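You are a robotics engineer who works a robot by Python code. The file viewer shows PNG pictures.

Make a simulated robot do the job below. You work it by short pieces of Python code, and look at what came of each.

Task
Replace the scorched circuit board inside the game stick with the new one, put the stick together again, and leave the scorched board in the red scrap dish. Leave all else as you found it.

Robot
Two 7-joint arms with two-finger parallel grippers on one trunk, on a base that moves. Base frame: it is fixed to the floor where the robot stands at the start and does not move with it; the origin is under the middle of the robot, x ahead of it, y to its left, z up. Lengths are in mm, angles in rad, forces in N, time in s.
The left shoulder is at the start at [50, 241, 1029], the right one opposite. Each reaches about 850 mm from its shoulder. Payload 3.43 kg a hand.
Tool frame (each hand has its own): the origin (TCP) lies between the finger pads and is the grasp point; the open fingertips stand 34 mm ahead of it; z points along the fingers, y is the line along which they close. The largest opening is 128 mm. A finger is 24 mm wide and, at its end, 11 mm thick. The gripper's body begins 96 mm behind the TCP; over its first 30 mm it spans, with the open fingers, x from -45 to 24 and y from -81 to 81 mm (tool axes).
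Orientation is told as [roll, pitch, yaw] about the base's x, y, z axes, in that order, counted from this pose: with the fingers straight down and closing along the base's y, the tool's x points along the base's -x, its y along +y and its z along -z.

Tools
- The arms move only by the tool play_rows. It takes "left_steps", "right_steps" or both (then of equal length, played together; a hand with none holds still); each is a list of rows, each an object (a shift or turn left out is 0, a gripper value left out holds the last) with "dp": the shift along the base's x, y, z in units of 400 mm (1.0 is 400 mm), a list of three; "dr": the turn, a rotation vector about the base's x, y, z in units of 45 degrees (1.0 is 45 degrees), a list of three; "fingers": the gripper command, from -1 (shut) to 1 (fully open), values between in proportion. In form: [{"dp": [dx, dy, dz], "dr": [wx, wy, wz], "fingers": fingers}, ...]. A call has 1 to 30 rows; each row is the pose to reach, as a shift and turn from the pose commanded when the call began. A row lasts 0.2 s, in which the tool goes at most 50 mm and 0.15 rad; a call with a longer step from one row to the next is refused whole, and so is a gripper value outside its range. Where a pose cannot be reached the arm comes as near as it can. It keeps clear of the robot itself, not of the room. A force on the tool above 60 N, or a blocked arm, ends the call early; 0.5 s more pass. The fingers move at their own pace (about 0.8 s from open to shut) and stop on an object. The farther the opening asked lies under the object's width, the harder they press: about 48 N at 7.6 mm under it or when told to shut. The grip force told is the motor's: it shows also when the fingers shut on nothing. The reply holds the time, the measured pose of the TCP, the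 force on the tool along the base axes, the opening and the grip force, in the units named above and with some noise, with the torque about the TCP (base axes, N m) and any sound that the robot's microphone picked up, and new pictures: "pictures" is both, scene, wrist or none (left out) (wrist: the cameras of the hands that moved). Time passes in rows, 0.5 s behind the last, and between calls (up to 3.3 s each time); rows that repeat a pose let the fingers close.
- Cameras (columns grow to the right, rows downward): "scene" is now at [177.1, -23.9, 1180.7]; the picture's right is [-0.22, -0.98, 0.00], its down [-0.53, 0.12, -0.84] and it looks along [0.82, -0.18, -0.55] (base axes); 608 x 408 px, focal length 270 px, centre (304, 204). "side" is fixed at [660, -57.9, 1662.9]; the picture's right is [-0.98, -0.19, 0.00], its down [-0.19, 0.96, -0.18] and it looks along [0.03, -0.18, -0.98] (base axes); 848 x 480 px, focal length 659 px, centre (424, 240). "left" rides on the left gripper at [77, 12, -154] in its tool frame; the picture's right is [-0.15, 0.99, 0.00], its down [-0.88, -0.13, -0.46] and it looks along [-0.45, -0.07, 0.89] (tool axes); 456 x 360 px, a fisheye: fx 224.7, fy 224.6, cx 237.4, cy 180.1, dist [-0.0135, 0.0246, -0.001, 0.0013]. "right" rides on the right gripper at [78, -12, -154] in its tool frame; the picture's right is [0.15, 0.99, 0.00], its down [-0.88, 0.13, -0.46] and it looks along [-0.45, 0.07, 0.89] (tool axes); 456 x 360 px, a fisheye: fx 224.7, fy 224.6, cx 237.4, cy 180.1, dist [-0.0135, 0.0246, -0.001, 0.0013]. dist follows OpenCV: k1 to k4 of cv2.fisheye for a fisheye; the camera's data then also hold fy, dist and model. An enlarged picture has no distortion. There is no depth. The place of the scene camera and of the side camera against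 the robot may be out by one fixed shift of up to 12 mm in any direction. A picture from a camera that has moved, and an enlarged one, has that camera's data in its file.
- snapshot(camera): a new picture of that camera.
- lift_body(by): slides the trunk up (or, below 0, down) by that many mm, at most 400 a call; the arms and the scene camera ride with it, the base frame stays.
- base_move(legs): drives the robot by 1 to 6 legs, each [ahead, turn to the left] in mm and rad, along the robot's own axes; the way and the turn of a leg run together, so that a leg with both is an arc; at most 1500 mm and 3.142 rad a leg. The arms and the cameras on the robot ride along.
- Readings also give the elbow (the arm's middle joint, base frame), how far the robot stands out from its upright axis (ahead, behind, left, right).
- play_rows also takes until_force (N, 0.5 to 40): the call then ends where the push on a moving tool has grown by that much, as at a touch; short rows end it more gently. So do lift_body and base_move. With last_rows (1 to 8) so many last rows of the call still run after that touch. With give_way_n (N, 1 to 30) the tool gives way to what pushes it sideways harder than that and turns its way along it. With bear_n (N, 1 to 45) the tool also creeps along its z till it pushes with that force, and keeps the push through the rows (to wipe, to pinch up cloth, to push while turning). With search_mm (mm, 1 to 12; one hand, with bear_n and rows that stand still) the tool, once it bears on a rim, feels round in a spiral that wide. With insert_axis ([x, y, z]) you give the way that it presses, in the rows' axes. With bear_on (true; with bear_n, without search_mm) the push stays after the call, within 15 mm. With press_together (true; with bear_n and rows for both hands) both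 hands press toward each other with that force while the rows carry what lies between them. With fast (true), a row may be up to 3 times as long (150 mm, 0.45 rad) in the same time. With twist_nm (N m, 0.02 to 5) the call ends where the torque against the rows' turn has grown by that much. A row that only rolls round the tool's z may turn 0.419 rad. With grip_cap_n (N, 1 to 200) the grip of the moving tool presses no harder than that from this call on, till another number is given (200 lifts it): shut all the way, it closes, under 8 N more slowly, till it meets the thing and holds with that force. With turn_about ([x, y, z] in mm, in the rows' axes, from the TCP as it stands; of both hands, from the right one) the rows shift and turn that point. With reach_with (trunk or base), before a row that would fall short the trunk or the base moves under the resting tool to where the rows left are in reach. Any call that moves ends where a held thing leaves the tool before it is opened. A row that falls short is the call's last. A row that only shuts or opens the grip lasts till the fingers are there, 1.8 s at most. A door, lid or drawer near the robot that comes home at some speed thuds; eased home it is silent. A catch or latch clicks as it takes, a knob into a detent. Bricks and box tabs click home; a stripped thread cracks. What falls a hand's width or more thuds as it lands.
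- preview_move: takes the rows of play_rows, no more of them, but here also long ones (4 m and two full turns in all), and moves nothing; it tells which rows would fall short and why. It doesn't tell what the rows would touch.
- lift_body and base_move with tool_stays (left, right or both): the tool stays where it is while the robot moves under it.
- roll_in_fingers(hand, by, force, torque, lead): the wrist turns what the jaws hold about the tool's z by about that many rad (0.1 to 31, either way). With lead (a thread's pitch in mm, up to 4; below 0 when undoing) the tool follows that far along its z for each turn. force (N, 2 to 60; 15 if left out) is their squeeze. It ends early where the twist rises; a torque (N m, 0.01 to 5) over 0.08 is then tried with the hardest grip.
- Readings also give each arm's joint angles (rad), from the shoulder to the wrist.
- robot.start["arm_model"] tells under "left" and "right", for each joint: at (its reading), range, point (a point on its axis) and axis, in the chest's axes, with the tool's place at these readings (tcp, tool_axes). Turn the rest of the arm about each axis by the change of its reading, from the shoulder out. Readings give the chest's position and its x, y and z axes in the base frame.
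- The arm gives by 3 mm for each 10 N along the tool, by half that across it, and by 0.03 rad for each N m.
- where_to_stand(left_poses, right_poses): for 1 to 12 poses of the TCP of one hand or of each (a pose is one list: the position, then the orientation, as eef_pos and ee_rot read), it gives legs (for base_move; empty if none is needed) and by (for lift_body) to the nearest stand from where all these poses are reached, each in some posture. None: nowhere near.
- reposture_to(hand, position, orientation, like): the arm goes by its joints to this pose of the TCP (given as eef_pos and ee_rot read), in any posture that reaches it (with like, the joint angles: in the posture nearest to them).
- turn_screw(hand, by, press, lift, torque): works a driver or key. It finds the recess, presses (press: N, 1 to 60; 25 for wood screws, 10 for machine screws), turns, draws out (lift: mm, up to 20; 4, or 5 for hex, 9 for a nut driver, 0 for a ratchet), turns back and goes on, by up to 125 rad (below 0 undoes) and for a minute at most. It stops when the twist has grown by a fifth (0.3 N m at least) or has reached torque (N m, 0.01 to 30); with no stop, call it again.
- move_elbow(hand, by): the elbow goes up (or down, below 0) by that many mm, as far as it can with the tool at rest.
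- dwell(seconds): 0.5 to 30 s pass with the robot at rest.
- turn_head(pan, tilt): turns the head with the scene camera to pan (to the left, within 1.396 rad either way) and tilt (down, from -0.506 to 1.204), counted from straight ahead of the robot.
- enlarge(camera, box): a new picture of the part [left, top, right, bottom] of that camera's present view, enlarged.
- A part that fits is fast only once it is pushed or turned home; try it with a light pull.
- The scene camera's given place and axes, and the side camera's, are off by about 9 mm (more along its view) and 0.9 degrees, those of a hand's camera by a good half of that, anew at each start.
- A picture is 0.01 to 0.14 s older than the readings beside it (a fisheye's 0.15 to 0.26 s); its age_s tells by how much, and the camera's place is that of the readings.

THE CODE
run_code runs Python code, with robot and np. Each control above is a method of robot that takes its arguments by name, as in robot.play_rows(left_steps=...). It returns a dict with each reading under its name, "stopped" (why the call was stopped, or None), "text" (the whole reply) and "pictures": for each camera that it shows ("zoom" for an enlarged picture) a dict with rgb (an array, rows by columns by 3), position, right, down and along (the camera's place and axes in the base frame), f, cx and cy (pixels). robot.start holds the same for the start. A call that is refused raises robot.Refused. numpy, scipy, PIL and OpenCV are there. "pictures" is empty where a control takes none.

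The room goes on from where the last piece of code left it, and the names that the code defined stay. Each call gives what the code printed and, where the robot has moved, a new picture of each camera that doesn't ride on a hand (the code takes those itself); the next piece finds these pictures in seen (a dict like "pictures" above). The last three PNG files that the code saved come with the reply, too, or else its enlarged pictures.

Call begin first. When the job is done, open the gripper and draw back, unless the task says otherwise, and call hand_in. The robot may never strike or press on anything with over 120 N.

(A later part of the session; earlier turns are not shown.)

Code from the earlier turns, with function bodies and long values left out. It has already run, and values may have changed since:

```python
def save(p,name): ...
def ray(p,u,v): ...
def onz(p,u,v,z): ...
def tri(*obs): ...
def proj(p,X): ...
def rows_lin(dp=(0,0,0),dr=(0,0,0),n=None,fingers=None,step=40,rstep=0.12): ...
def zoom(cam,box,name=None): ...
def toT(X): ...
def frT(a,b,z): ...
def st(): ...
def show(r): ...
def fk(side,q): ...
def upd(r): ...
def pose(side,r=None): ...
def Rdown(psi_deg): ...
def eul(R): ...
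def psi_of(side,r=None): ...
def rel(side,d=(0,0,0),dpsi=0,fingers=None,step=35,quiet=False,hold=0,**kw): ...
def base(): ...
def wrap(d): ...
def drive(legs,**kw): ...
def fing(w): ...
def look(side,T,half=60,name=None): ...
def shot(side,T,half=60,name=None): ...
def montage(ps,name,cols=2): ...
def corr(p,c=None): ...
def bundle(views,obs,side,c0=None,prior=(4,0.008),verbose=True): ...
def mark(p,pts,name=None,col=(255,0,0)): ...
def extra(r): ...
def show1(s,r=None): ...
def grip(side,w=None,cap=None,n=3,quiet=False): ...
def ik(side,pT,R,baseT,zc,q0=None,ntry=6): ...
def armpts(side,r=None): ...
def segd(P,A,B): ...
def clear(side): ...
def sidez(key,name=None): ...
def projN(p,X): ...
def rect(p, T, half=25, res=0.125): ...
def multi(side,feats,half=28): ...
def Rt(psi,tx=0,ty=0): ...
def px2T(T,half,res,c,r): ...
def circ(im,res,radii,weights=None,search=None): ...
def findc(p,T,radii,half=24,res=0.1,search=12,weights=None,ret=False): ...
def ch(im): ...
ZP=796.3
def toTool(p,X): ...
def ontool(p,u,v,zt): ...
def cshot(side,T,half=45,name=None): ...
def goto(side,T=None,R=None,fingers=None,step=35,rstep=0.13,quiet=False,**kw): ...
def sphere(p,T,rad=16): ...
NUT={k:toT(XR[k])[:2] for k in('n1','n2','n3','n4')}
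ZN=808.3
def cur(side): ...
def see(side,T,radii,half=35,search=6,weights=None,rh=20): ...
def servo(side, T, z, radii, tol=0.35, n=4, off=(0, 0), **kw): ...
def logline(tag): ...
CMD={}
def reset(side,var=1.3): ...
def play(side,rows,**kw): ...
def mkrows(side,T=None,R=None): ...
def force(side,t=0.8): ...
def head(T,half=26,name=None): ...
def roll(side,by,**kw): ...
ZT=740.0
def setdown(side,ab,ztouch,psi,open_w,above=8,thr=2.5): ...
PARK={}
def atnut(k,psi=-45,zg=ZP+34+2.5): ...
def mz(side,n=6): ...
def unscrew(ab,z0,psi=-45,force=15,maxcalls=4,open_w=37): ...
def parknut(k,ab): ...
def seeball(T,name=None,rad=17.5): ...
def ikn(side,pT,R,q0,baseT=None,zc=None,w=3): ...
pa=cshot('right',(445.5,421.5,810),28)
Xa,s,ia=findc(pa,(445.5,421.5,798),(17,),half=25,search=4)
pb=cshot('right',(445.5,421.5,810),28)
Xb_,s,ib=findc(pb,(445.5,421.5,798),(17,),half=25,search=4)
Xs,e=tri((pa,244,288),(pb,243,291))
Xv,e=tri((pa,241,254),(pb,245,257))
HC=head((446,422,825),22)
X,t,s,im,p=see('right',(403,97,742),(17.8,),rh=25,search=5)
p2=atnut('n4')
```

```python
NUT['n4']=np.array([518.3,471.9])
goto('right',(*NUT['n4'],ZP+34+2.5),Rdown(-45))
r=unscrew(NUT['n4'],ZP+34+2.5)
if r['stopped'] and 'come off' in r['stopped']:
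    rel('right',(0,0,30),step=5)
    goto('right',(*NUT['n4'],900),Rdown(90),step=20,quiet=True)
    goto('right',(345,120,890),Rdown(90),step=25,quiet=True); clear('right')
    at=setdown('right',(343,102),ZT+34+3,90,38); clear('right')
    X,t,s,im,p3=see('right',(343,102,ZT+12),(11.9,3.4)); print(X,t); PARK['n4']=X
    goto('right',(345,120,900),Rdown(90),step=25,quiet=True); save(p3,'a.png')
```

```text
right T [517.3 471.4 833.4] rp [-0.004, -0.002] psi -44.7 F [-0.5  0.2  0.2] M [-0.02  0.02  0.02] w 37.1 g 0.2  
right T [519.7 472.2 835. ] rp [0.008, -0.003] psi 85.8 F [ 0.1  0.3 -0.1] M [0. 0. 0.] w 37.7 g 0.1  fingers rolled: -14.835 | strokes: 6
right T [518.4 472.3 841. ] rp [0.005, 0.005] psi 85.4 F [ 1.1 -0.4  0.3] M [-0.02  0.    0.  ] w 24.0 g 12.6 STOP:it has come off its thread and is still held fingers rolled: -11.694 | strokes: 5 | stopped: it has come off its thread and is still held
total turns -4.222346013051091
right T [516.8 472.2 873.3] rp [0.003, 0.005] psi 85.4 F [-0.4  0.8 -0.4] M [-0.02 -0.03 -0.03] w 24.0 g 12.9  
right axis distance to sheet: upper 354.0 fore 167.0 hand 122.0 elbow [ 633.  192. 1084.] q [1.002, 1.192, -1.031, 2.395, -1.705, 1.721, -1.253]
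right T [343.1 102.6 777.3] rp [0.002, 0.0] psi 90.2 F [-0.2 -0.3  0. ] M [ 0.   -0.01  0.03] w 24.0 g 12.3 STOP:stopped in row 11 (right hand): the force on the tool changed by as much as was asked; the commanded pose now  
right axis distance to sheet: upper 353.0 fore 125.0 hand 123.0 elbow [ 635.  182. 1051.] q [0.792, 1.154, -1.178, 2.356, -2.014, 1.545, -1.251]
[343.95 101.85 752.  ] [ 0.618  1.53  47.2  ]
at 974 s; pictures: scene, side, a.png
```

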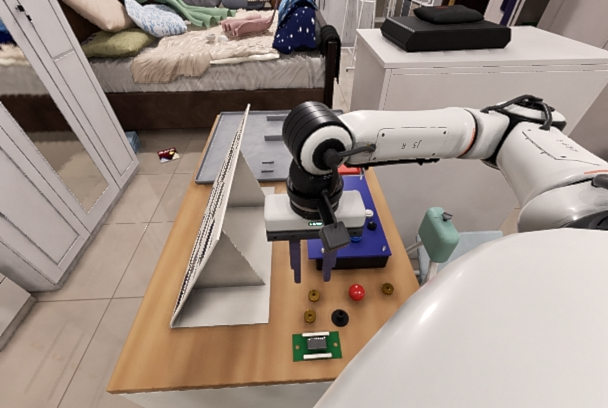

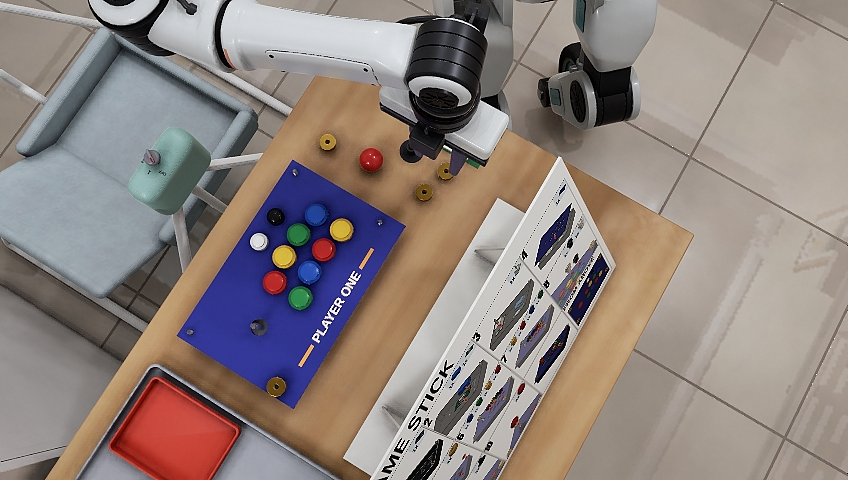

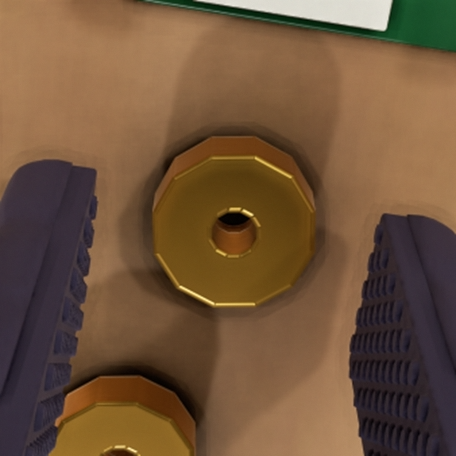

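```python
goto('right',(390,330,900),Rdown(45),fingers=fing(37),quiet=True)
p2=atnut('n3'); clear('right')
X,t,s,im,p=see('right',(*NUT['n3'],ZN),(11.9,3.4))
NUT['n3']=0.5*(NUT['n3']+X[:2])
goto('right',(*NUT['n3'],ZP+34+2.5),Rdown(-45))
r=unscrew(NUT['n3'],ZP+34+2.5)
if r['stopped'] and 'come off' in r['stopped']:
    rel('right',(0,0,30),step=5)
    goto('right',(*NUT['n3'],900),Rdown(0),step=20,quiet=True)
    goto('right',(400,153,890),Rdown(0),step=25,quiet=True); clear('right')
    at=setdown('right',(400,153),ZT+34+3,0,36); clear('right')
    X,t,s,im,p3=see('right',(400,153,ZT+12),(11.9,3.4)); print(X,t); PARK['n3']=X
    goto('right',(400,153,900),Rdown(0),step=25,quiet=True); montage([p2,p3],'a.png')
```

```text
n3 seen [383.396 473.143 808.3  ] [-0.114  1.83  41.895] 1.29
right T [383.5 473.5 832. ] rp [-0.003, 0.0] psi -45.1 F [-1.  -0.4  0.8] M [ 0.01 -0.01 -0.03] w 36.8 g 0.1  
n3 seen [382.496 472.543 808.3  ] [ 0.105 -1.164 23.904] 1.29
right axis distance to sheet: upper 313.0 fore 171.0 hand 161.0 elbow [ 535.  215. 1069.] q [1.145, 0.864, -0.927, 0.801, -1.979, 1.599, -0.195]
right T [384.2 472.9 834.7] rp [-0.001, 0.0] psi -45.1 F [-0.   0.3  1.2] M [-0.03  0.01 -0.01] w 36.8 g 0.1  
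right T [383.3 473.6 835. ] rp [0.003, 0.0] psi 95.2 F [ 0.1  0.1 -0.1] M [ 0.03 -0.01  0.01] w 37.6 g 0.0  fingers rolled: -14.992 | strokes: 6
right T [382.5 472.6 841.6] rp [0.007, -0.003] psi 95.9 F [-0.6  0.2 -0.2] M [-0.05  0.02  0.02] w 24.1 g 12.7 STOP:it has come off its thread and is still held fingers rolled: -11.868 | strokes: 5 | stopped: it has come off its thread and is still held
total turns -4.275027852936495
right T [384.3 472.8 872.1] rp [0.007, -0.003] psi 95.9 F [-0.4 -0.1 -0.9] M [ 0.01 -0.01  0.01] w 24.1 g 13.1  
right axis distance to sheet: upper 361.0 fore 211.0 hand 177.0 elbow [ 700.  158. 1131.] q [1.072, 1.478, -1.138, 2.398, -1.653, 1.56, 0.086]
right T [399.8 153.6 777.1] rp [0.002, -0.002] psi -0.0 F [ 0.3 -0.4  0.7] M [-0.   -0.02  0.01] w 24.1 g 12.7 STOP:stopped in row 11 (right hand): the force on the tool changed by as much as was asked; the commanded pose now  
right axis distance to sheet: upper 361.0 fore 179.0 hand 178.0 elbow [ 692.  161. 1108.] q [0.862, 1.421, -1.272, 2.314, -1.925, 1.347, 0.093]
[399.35 153.45 752.  ] [ 0.401  0.317 46.6  ]
at 1115 s; pictures: scene, side, a.png
```

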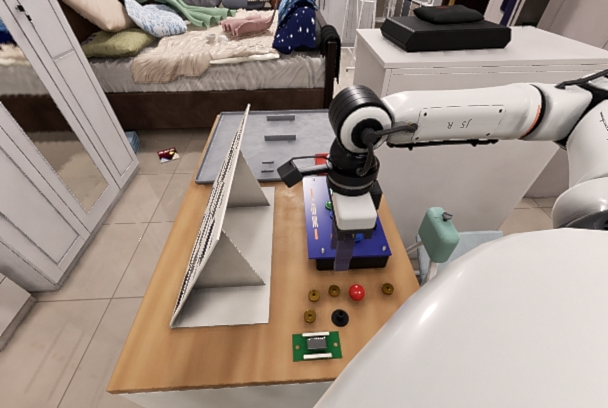

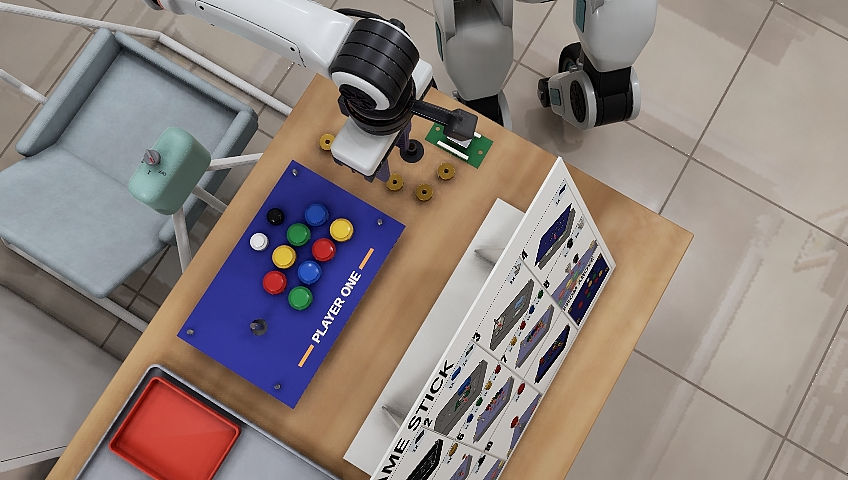

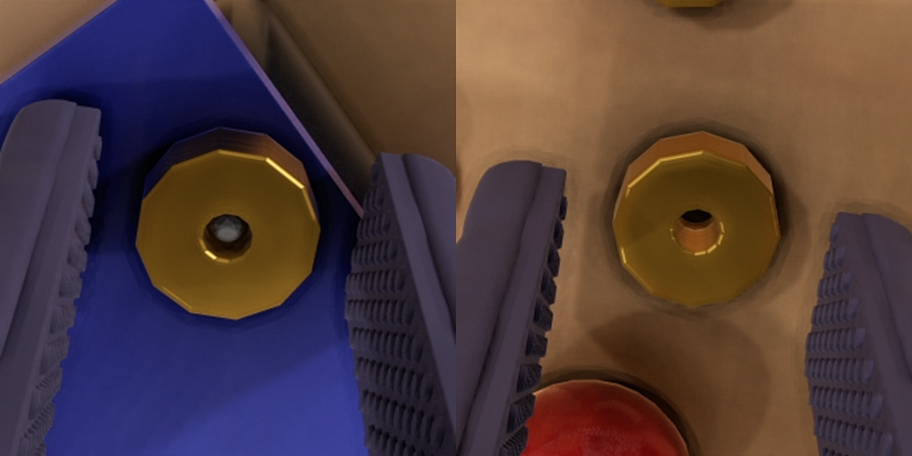

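```python
goto('right',(464,327.6,900),Rdown(89.4),fingers=fing(118),step=25); clear('right')
goto('right',(464,327.6,852),Rdown(89.4),step=10)
p=cshot('right',(464,310,803),85)
for k,T,rad in (('b2',(426,328,804.5),15),('white',(505.5,327,804.5),11.5),('y2',(465.6,327.5,804.5),15)):
    X,s,im=findc(p,T,(rad,),search=3); print(k,X.round(1),toTool(p,frT(*X)).round(1),round(s,2))
HC=head((464,328,805),30)
montage([p,HC],'a.png')
```

```text
right T [463.4 328.2 900.4] rp [-0.002, 0.004] psi 89.6 F [-0.   0.6  0.4] M [-0.03  0.01 -0.03] w 117.7 g 0.2  
right axis distance to sheet: upper 361.0 fore 271.0 hand 241.0 elbow [ 706.  152. 1135.] q [1.011, 1.506, -1.014, 1.778, -1.604, 1.58, -2.128]
right T [464.1 327.8 852.4] rp [-0.001, 0.004] psi 89.5 F [-0.7 -0.5  0.2] M [-0.01 -0.01 -0.01] w 117.7 g 0.0  
b2 [426.4 326.2 804.5] [ 1.3 37.8 48.1] 0.64
white [505.8 325.2 804.5] [  1.7 -41.6  48.1] 0.97
y2 [466.  325.4 804.5] [ 1.8 -1.9 48.1] 0.7
at 1120 s; pictures: scene, side, a.png
```

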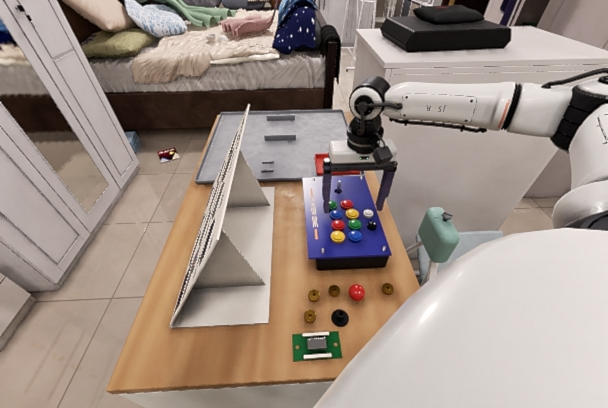

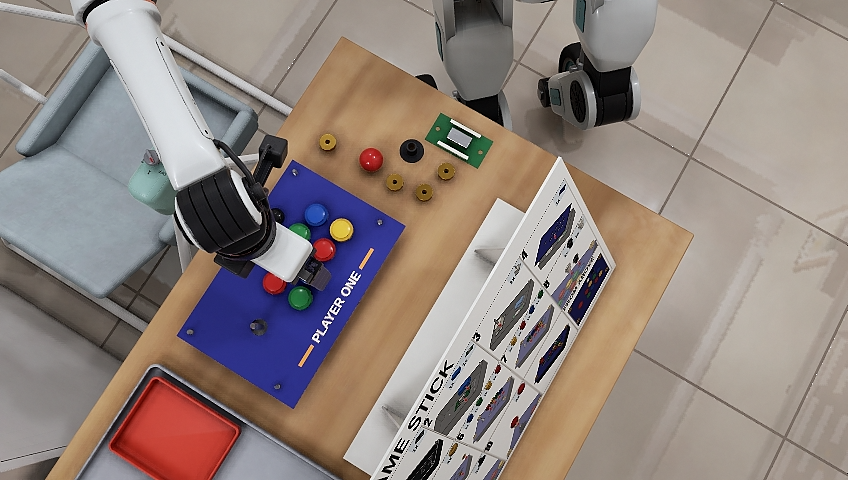

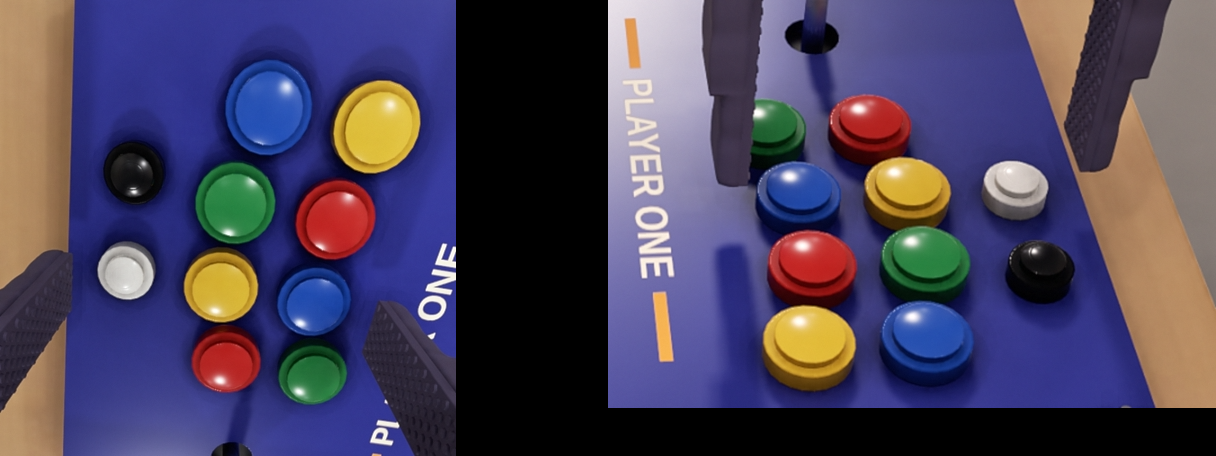

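```python
goto('right',(464.2,326.8,837),Rdown(89.4),step=5)
r=rel('right',(0,0,-10),step=1,until_force=2.0)
rel('right',(0,0,1.0))
print(force('right',1.5))
grip('right',None,22); print(force('right',1.5))
G0=dict(tcp=cur('right'),R=pose('right')[1],cmd=CMD['right']['p'].copy())
G0['pics']={k:corr(v) for k,v in multi('right',{'n1':(516,220,800),'n2':(380.4,222,800)},25).items()}
G0['btn']=cshot('right',(464,310,803),85)
G0['head']=head((445,300,790),55)
G0['side']={k:sidez(k) for k in('n2','n3','n4')}
r=rel('right',(0,0,5),step=1,until_force=9); print(force('right',1.5))
H=head((445,300,790),55)
montage([G0['head'],H,G0['pics']['n1'],G0['pics']['n2']],'a.png')
```

```text
right T [464.  326.5 835.7] rp [-0.003, 0.004] psi 89.5 F [0.1 0.9 0.8] M [ 0.02  0.01 -0.01] w 117.7 g 0.0  
right T [465.1 326.1 829.8] rp [-0.001, 0.004] psi 89.5 F [-0.9  0.1 -0.4] M [-0.01  0.04  0.03] w 117.7 g 0.1 STOP:stopped in row 10 (right hand): the force on the tool changed by as much as was asked; the commanded pose now  
right T [465.1 326.1 829.8] rp [-0.001, 0.004] psi 89.5 F [-0.3 -0.1  0.5] M [0.02 0.02 0.  ] w 117.7 g 0.2  
(array([ 1.1,  0.2, -0.1]), array([0.009, 0.003, 0.   ]))
right T [463.3 327.4 831.7] rp [0.001, 0.001] psi 89.4 F [-0.8 -0.2  3. ] M [ 0.01  0.08 -0.07] w 103.2 g 21.8  heard: pop
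(array([ 0.3, -0.3,  3.3]), array([-0.001,  0.063, -0.04 ]))
right T [463.7 326.2 835.5] rp [0.005, 0.0] psi 89.4 F [0.6 0.1 0. ] M [-0.02  0.23 -0.02] w 102.4 g 19.8  
(array([1.3, 0.6, 0.3]), array([-0.008,  0.262, -0.05 ]))
at 1137 s; pictures: scene, side, a.png
```

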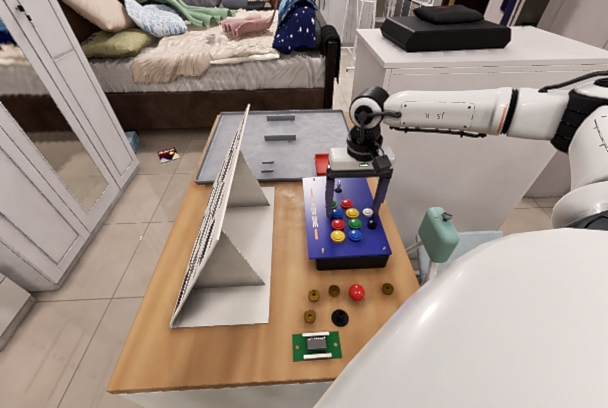

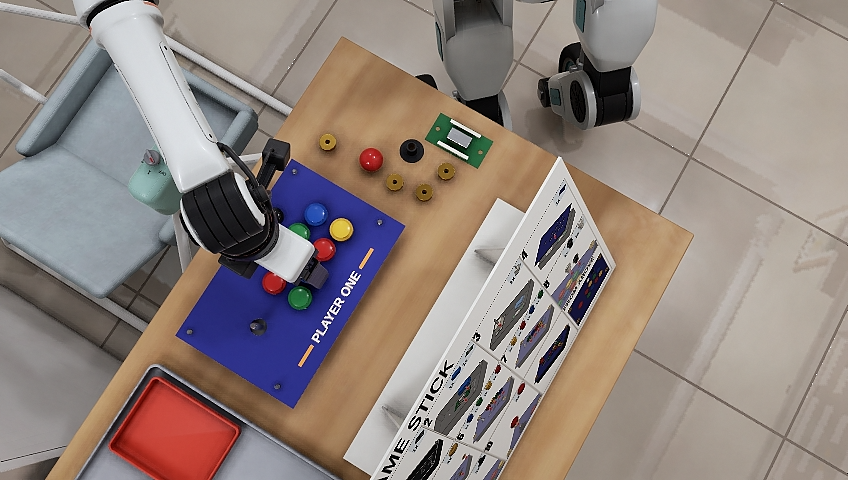

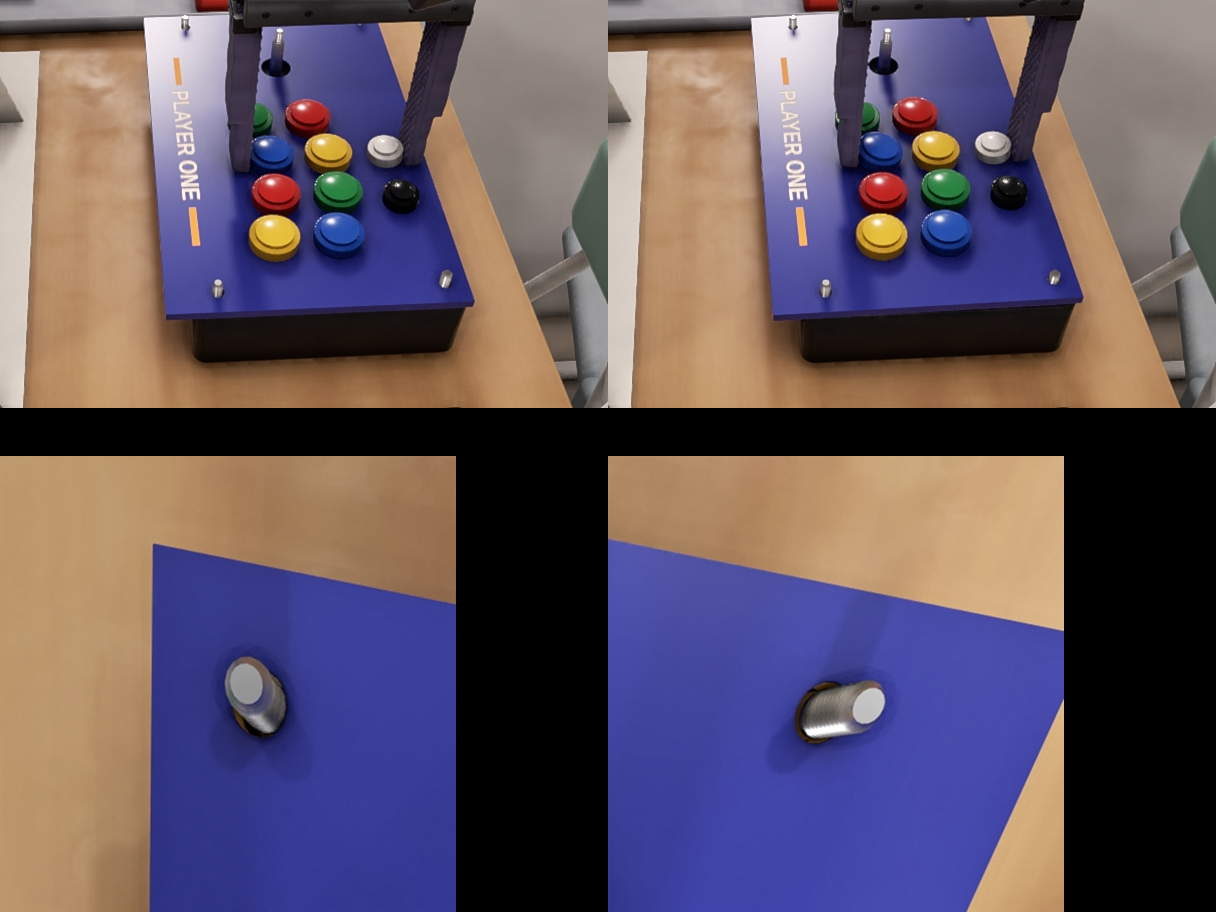

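```python
H1=head((422,328,803),17); H2=head((505,327,805),17)
p1=cshot('right',(426,328,805),30); p2=cshot('right',(505,327,807),30)
montage([H1,H2,p1,p2],'a.png'); save(G0['btn'],'b.png')
```

```text
at 1140 s; pictures: scene, side, a.png, b.png
```

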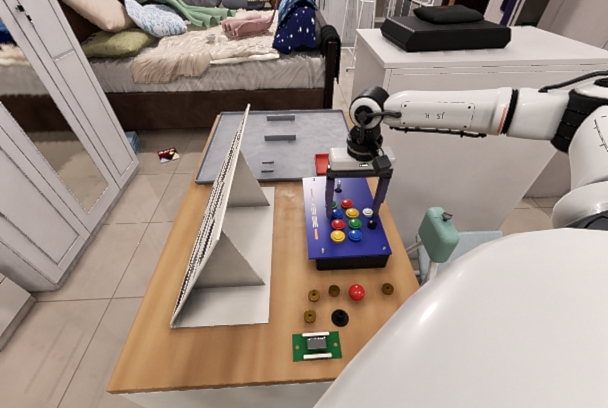

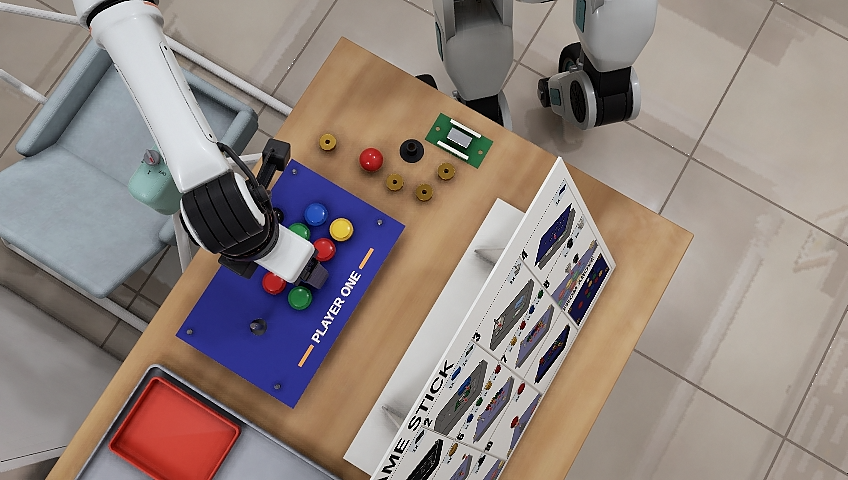

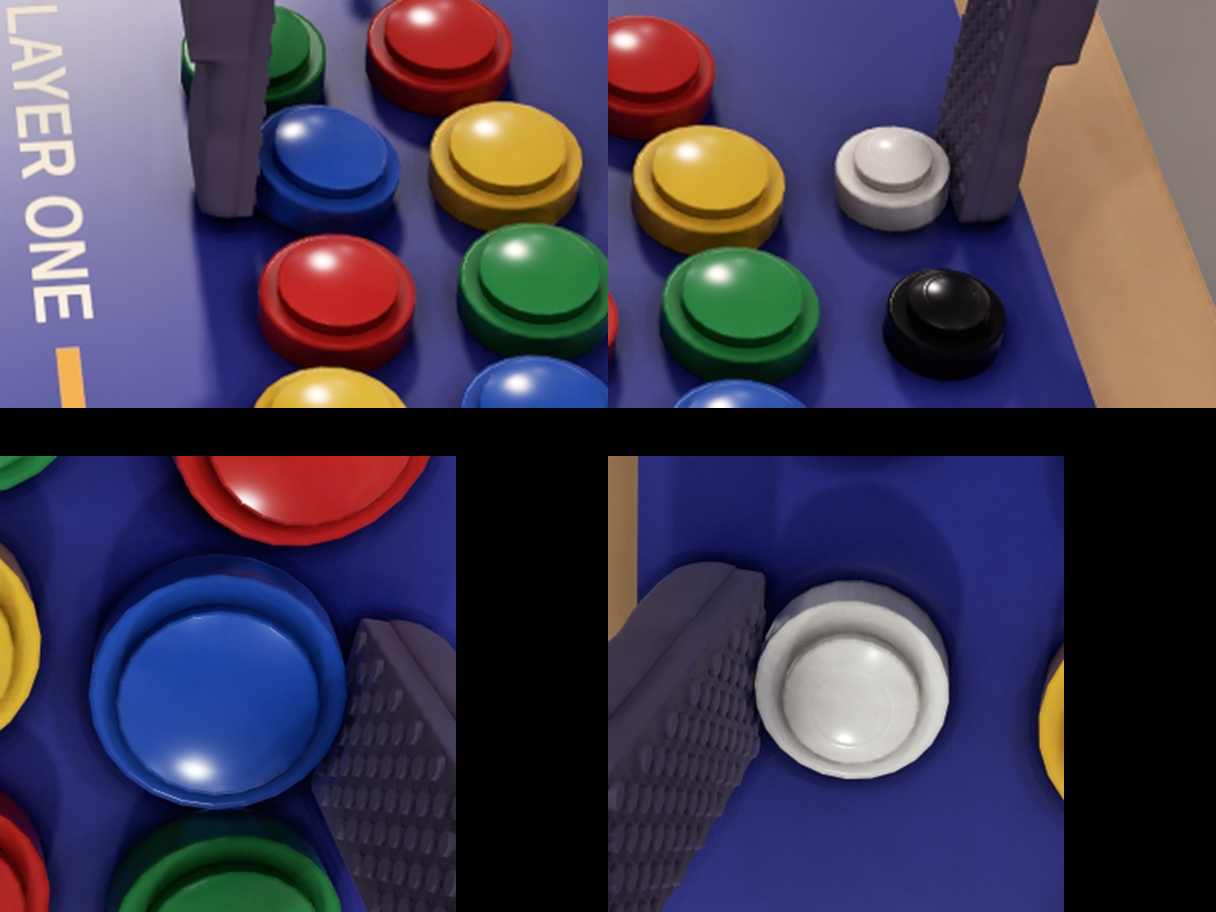

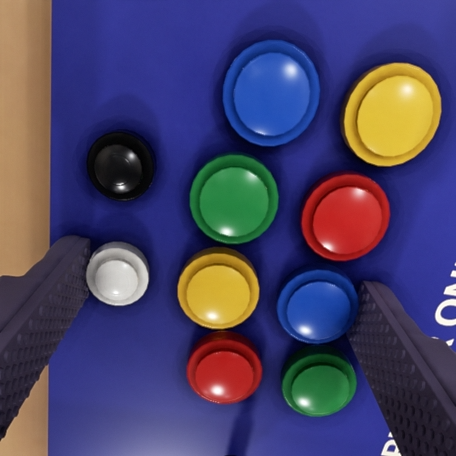

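```python
r=rel('right',(0,0,-4.5),step=0.8,until_force=5); print(force('right'))
grip('right',116)
rel('right',(0,0,22),step=4)
H1=head((422,328,803),17); H=head((445,300,790),55)
p1=cshot('right',(426,328,805),30); p2=cshot('right',(505,327,807),30)
montage([H1,H,p1,p2],'a.png')
```

```text
right T [463.6 326.6 832.1] rp [0.004, 0.0] psi 89.1 F [-1.4  0.4  2.2] M [ 0.02  0.19 -0.21] w 102.5 g 19.4  
(array([-1.6,  0.4,  2.7]), array([ 0.012,  0.206, -0.2  ]))
right T [464.4 327.8 831. ] rp [-0.004, 0.0] psi 89.6 F [-0.2  0.7  0. ] M [-0.01  0.04 -0.02] w 116.6 g 0.1  
right T [465.1 326.6 853.7] rp [-0.002, 0.0] psi 89.6 F [-1.1  0.5 -0.5] M [ 0.   -0.04  0.04] w 116.6 g 0.1
at 1148 s; pictures: scene, side, a.png
```

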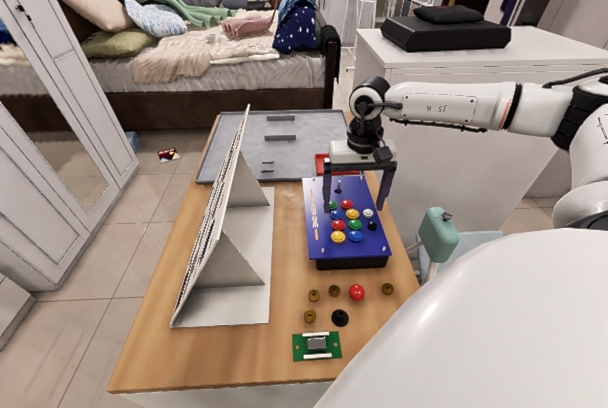

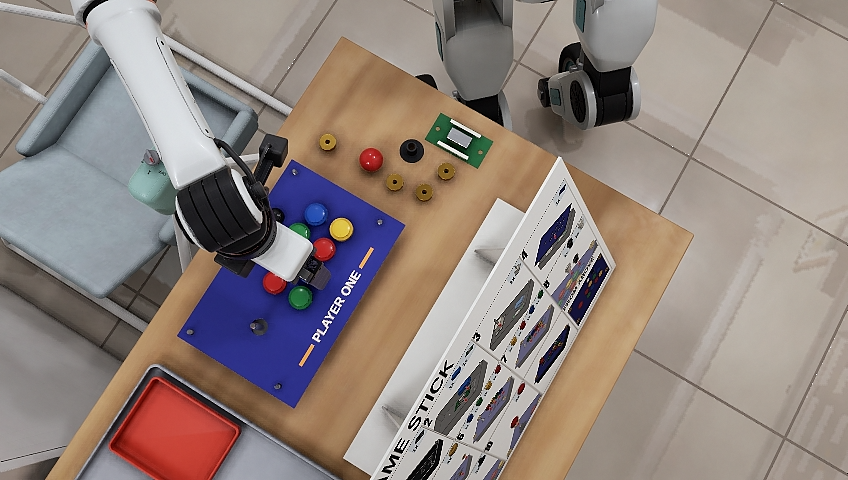

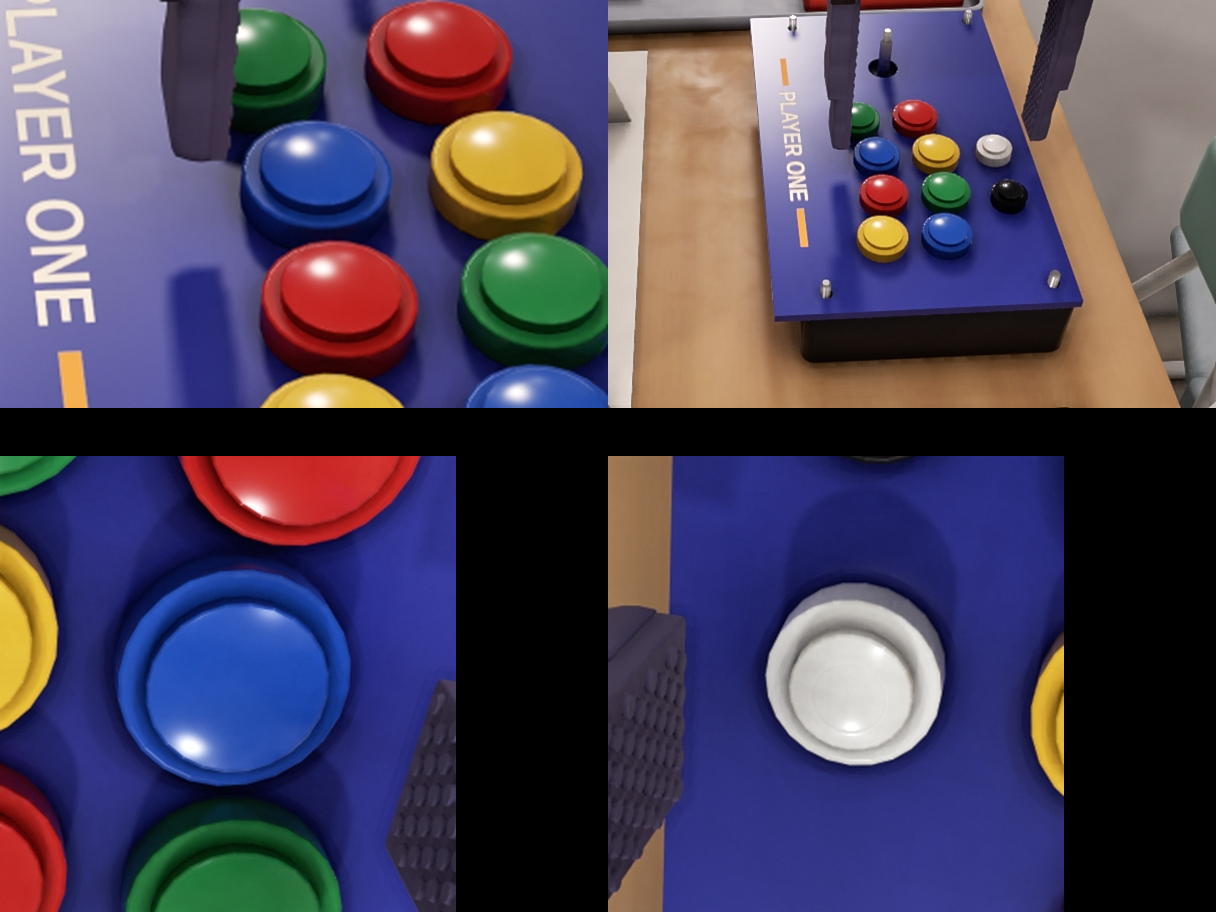

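```python
goto('right',(440,328,862),Rdown(89.4),step=8,quiet=True)
grip('right',2)
goto('right',(426,328,850),Rdown(89.4),step=5)
r=rel('right',(0,0,-12),step=1,until_force=2.0)
for i in range(8):
    r=rel('right',(0,0,-1.0),hold=1); 
    if 'click' in r['text'] or r['right_ft_force'][2]>16: break
print(force('right'))
H1=head((422,328,803),17,'a.png')
rel('right',(0,0,20),step=4)
```

```text
right T [439.9 328.5 861.7] rp [-0.004, 0.0] psi 89.6 F [ 0.4 -0.5 -1.1] M [-0.02  0.02 -0.01] w 0.9 g 0.1  
right T [425.4 326.9 850.3] rp [-0.004, 0.0] psi 89.6 F [ 0.4 -0.4 -0.3] M [0.02 0.01 0.  ] w 0.0 g 37.3  
right T [425.9 328.4 842.8] rp [-0.004, 0.002] psi 89.6 F [0.1 0.1 1.4] M [-0.    0.03  0.  ] w 0.0 g 37.6 STOP:stopped in row 11 (right hand): the force on the tool changed by as much as was asked; the commanded pose now  heard: snap
right T [426.  328.9 842.8] rp [-0.004, 0.002] psi 89.6 F [-0.5 -1.8  2.3] M [-0.1   0.01  0.03] w 0.0 g 37.2  
right T [426.  328.8 842.8] rp [-0.004, 0.0] psi 89.6 F [ 1.  -0.8  4.8] M [-0.03 -0.02  0.  ] w 0.0 g 37.3  
right T [425.9 328.7 842.8] rp [-0.004, 0.0] psi 89.6 F [ 0.4 -0.6  6.6] M [-0.09 -0.02  0.04] w 0.0 g 37.1  
right T [425.9 328.6 842.8] rp [-0.002, -0.001] psi 89.6 F [2.1 0.9 7.4] M [-0.02 -0.03  0.01] w 0.0 g 37.0  
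right T [426.  328.5 842.8] rp [-0.004, -0.004] psi 89.6 F [1.6 0.7 9.6] M [-0.01 -0.03  0.02] w 0.0 g 37.0  
right T [426.  328.7 842.8] rp [-0.004, -0.002] psi 89.6 F [ 0.4 -2.5 12.6] M [-0.1  -0.    0.01] w 0.0 g 37.4  
right T [426.1 328.6 842.7] rp [-0.004, -0.002] psi 89.6 F [ 1.1 -1.4 14.8] M [-0.11  0.    0.03] w 0.0 g 37.6  
right T [425.9 328.6 842.7] rp [-0.005, 0.001] psi 89.6 F [ 2.5 -3.1 16.2] M [-0.18 -0.07  0.09] w 0.0 g 37.2  
(array([ 3.2, -2.4, 16.1]), array([-0.166, -0.069,  0.03 ]))
right T [425.5 328.6 856.1] rp [-0.005, 0.001] psi 89.6 F [-0.9  0.3  0.5] M [ 0.01 -0.03 -0.02] w 0.0 g 37.0
at 1165 s; pictures: scene, side, a.png
```

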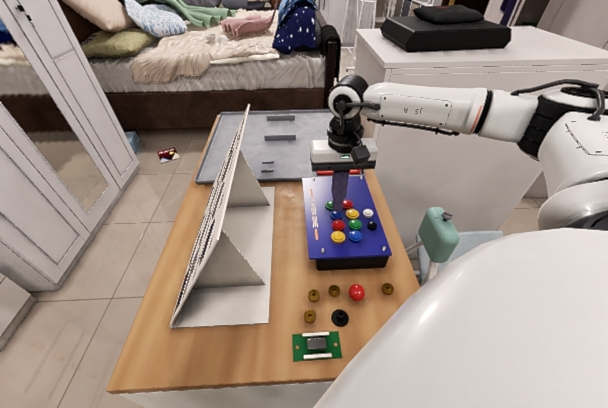

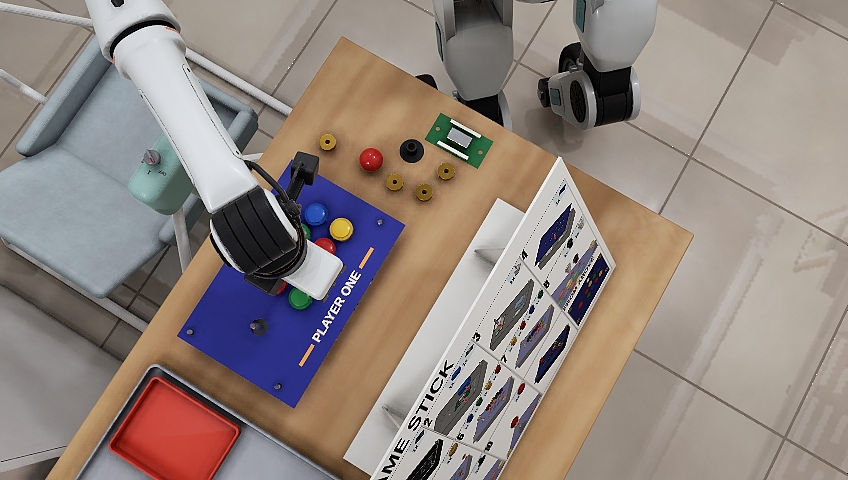

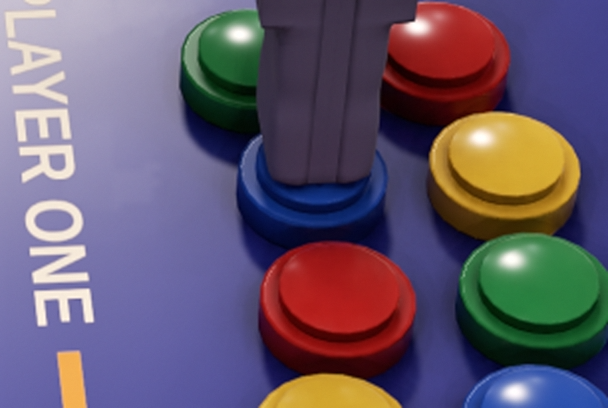

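```python
goto('right',(445,310,865),Rdown(89.4),step=10,fingers=fing(72),quiet=True)
grip('right',72)
goto('right',(445,310,848),Rdown(89.4),step=5)
BTN={'b2':((426,328,804.5),15),'y2':((465.6,327.5,804.5),15),'r3':((425.3,293,804.5),15),'g3':((465,292.5,804.5),15),'white':((505.5,327,804.5),11.5),'black':((504.5,288,804.5),11.5)}
def seebtn(keys=BTN,dz=0):
    p=cshot('right',(455,305,803+dz),75); out={}
    for k in keys:
        T,rad=BTN[k]; X,s,im=findc(p,np.array(T)+[0,0,dz],(rad,),search=3.5); out[k]=toTool(p,frT(*X)); print(k,X.round(1),out[k].round(1),round(s,2))
    return p,out
p,o=seebtn(); save(p,'a.png')
```

```text
right T [444.3 311.  865.4] rp [0.003, -0.002] psi 89.1 F [ 0.4 -0.4 -0.6] M [ 0.03 -0.01  0.01] w 72.3 g 0.1  
right T [445.  311.1 846.8] rp [0.003, -0.002] psi 89.1 F [ 0.4 -0.5  0.2] M [-0.02  0.02  0.01] w 72.3 g 0.1  
b2 [425.8 325.2 804.5] [-13.8  19.4  42.4] 0.68
y2 [465.4 324.6 804.5] [-13.9 -20.2  42.3] 0.7
r3 [425.4 290.4 804.5] [20.9 19.2 42.3] 0.71
g3 [465.  290.2 804.5] [ 20.6 -20.4  42.2] 0.64
white [504.6 325.4 804.5] [-15.2 -59.4  42.2] 0.35
black [504.4 284.8 804.5] [ 25.3 -59.9  42.1] 0.65
at 1168 s; pictures: scene, side, a.png
```

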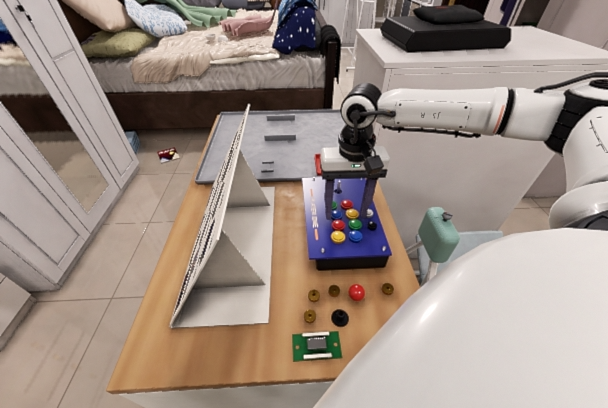

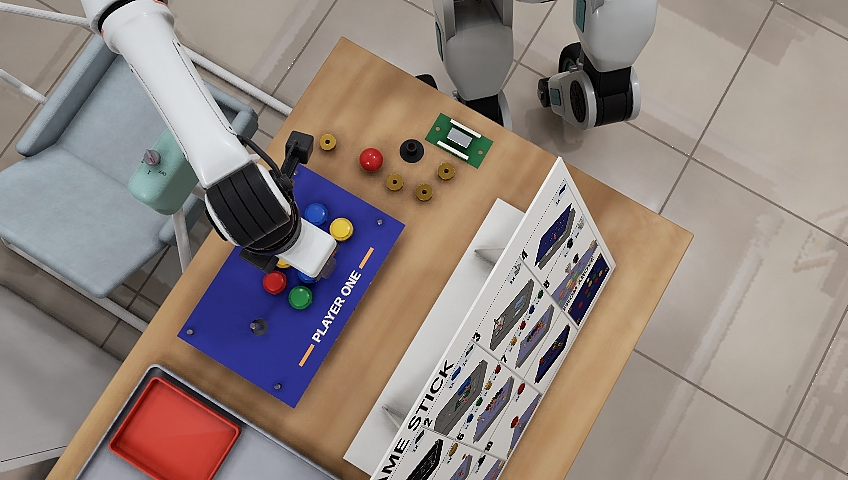

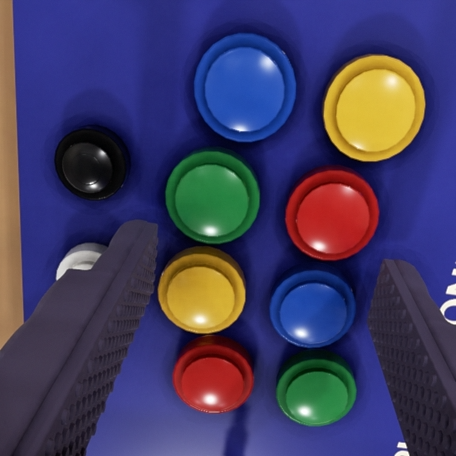

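```python
goto('right',(445.2,308.0,842),Rdown(89.3),step=3)
r=rel('right',(0,0,-14),step=1,until_force=2.0)
p,o=seebtn(['b2','y2','r3','g3']); print(np.mean(list(o.values()),0))
p1=cshot('right',(410,308,800),30); p2=cshot('right',(481,308,800),30); H=head((445,308,803),25)
montage([p,H,p1,p2],'a.png')
```

```text
right T [445.  308.1 842.1] rp [0.001, -0.002] psi 89.1 F [ 0.4 -0.3  0.3] M [ 0.03 -0.02  0.05] w 72.3 g 0.1  
right T [446.5 308.8 830.3] rp [0.003, -0.002] psi 89.1 F [ 0.1 -0.1  0.2] M [-0.    0.01 -0.03] w 72.3 g 0.0 STOP:stopped in row 14 (right hand): the force on the tool changed by as much as was asked; the commanded pose now  
b2 [426.6 326.2 804.5] [-17.1  20.1  25.9] 0.63
y2 [466.2 326.  804.5] [-17.4 -19.6  25.8] 0.65
r3 [426.2 291.6 804.5] [17.6 20.  25.8] 0.64
g3 [466.  291.2 804.5] [ 17.3 -19.9  25.7] 0.58
[ 0.139  0.138 25.8  ]
at 1174 s; pictures: scene, side, a.png
```

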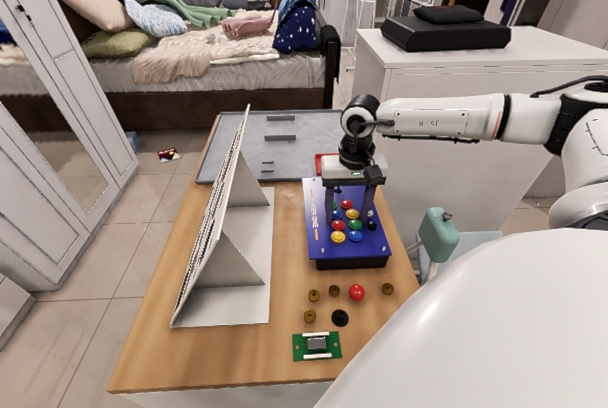

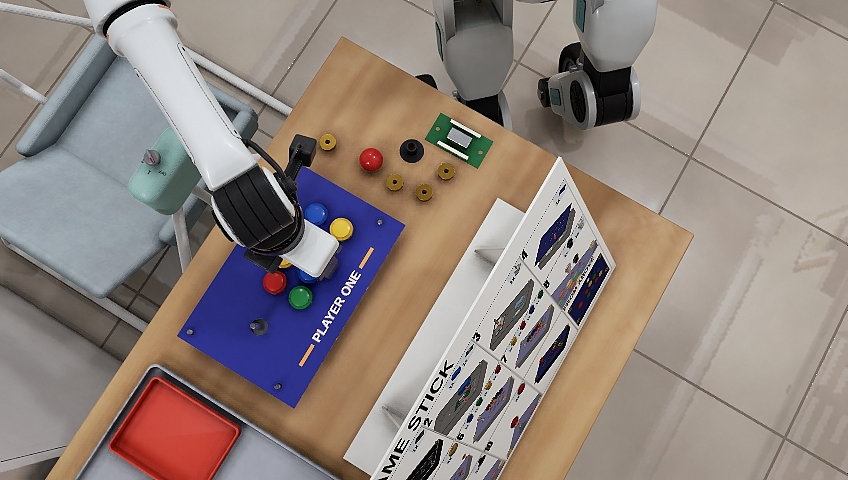

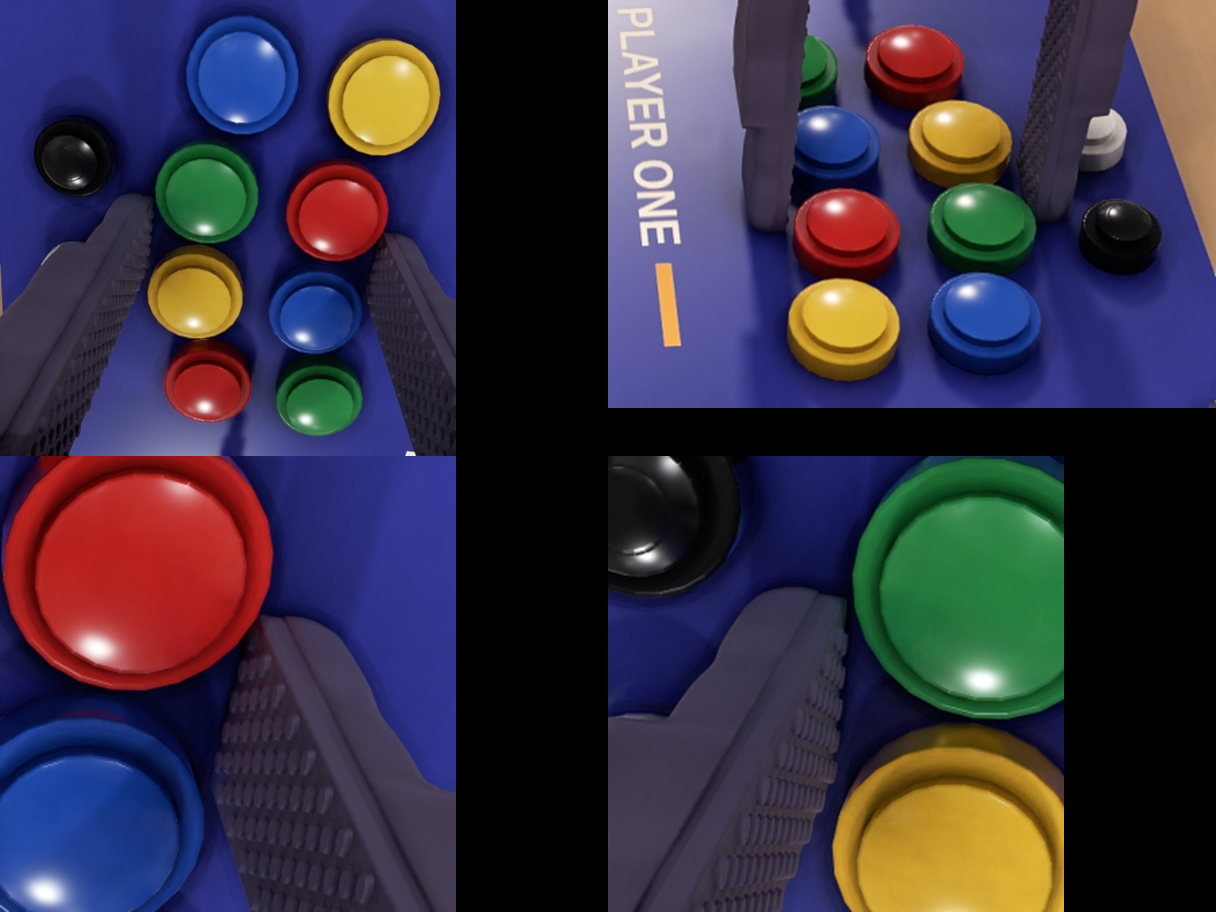

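```python
print(force('right',1.5))
grip('right',None,7); print(force('right',1.5))
r=grip('right',None,12); print(force('right',1.5))
G0=dict(tcp=cur('right'),R=pose('right')[1],cmd=CMD['right']['p'].copy())
G0['pics']={k:corr(v) for k,v in multi('right',{'n1':(516,220,800),'n2':(380.4,222,800)},25).items()}
G0['head']=head((445,300,790),55)
G0['side']={k:sidez(k) for k in('n2','n3','n4')}
if 'pop' not in r['text']:
    for i in range(3):
        r=rel('right',(0,0,2),step=0.5); print(force('right',1.5))
        if 'pop' in r['text']: break
H=head((445,300,790),55)
montage([G0['head'],H,G0['pics']['n1'],G0['pics']['n2']],'a.png')
```

```text
(array([-0.3,  0.4,  0.5]), array([ 0.01 , -0.028, -0.02 ]))
right T [444.8 308.  830.7] rp [0.001, -0.002] psi 89.1 F [0.4 0.6 1.1] M [0. 0. 0.] w 66.3 g 7.8  heard: pop, pop, pop, pop
(array([0.8, 1.9, 2.1]), array([-0.006, -0.013,  0.03 ]))
right T [444.8 308.  830.7] rp [0.001, -0.002] psi 89.1 F [ 0.1 -0.4  1.4] M [ 0.04  0.01 -0.02] w 66.3 g 7.7  
(array([ 0.9, -0. ,  1.9]), array([-0.016, -0.016, -0.02 ]))
right T [446.2 308.8 831.2] rp [0.001, -0.004] psi 89.1 F [-0.3  0.1  1.4] M [0.03 0.02 0.04] w 65.5 g 11.8  
(array([-0. ,  0.1,  1.6]), array([ 0.047,  0.017, -0.01 ]))
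right T [445.9 309.6 833.2] rp [0.001, -0.004] psi 89.1 F [0.4 1.4 2. ] M [ 0.04 -0.03  0.01] w 65.0 g 9.0  
(array([0.8, 2.1, 2.5]), array([ 0.101, -0.017,  0.02 ]))
right T [446.1 308.2 836.1] rp [0.001, -0.004] psi 89.1 F [0.3 1.2 1.6] M [ 0.01 -0.03  0.  ] w 64.5 g 7.5  
(array([ 0.9, -0.1,  1.3]), array([ 0.02 , -0.057,  0.   ]))
at 1194 s; pictures: scene, side, a.png
```

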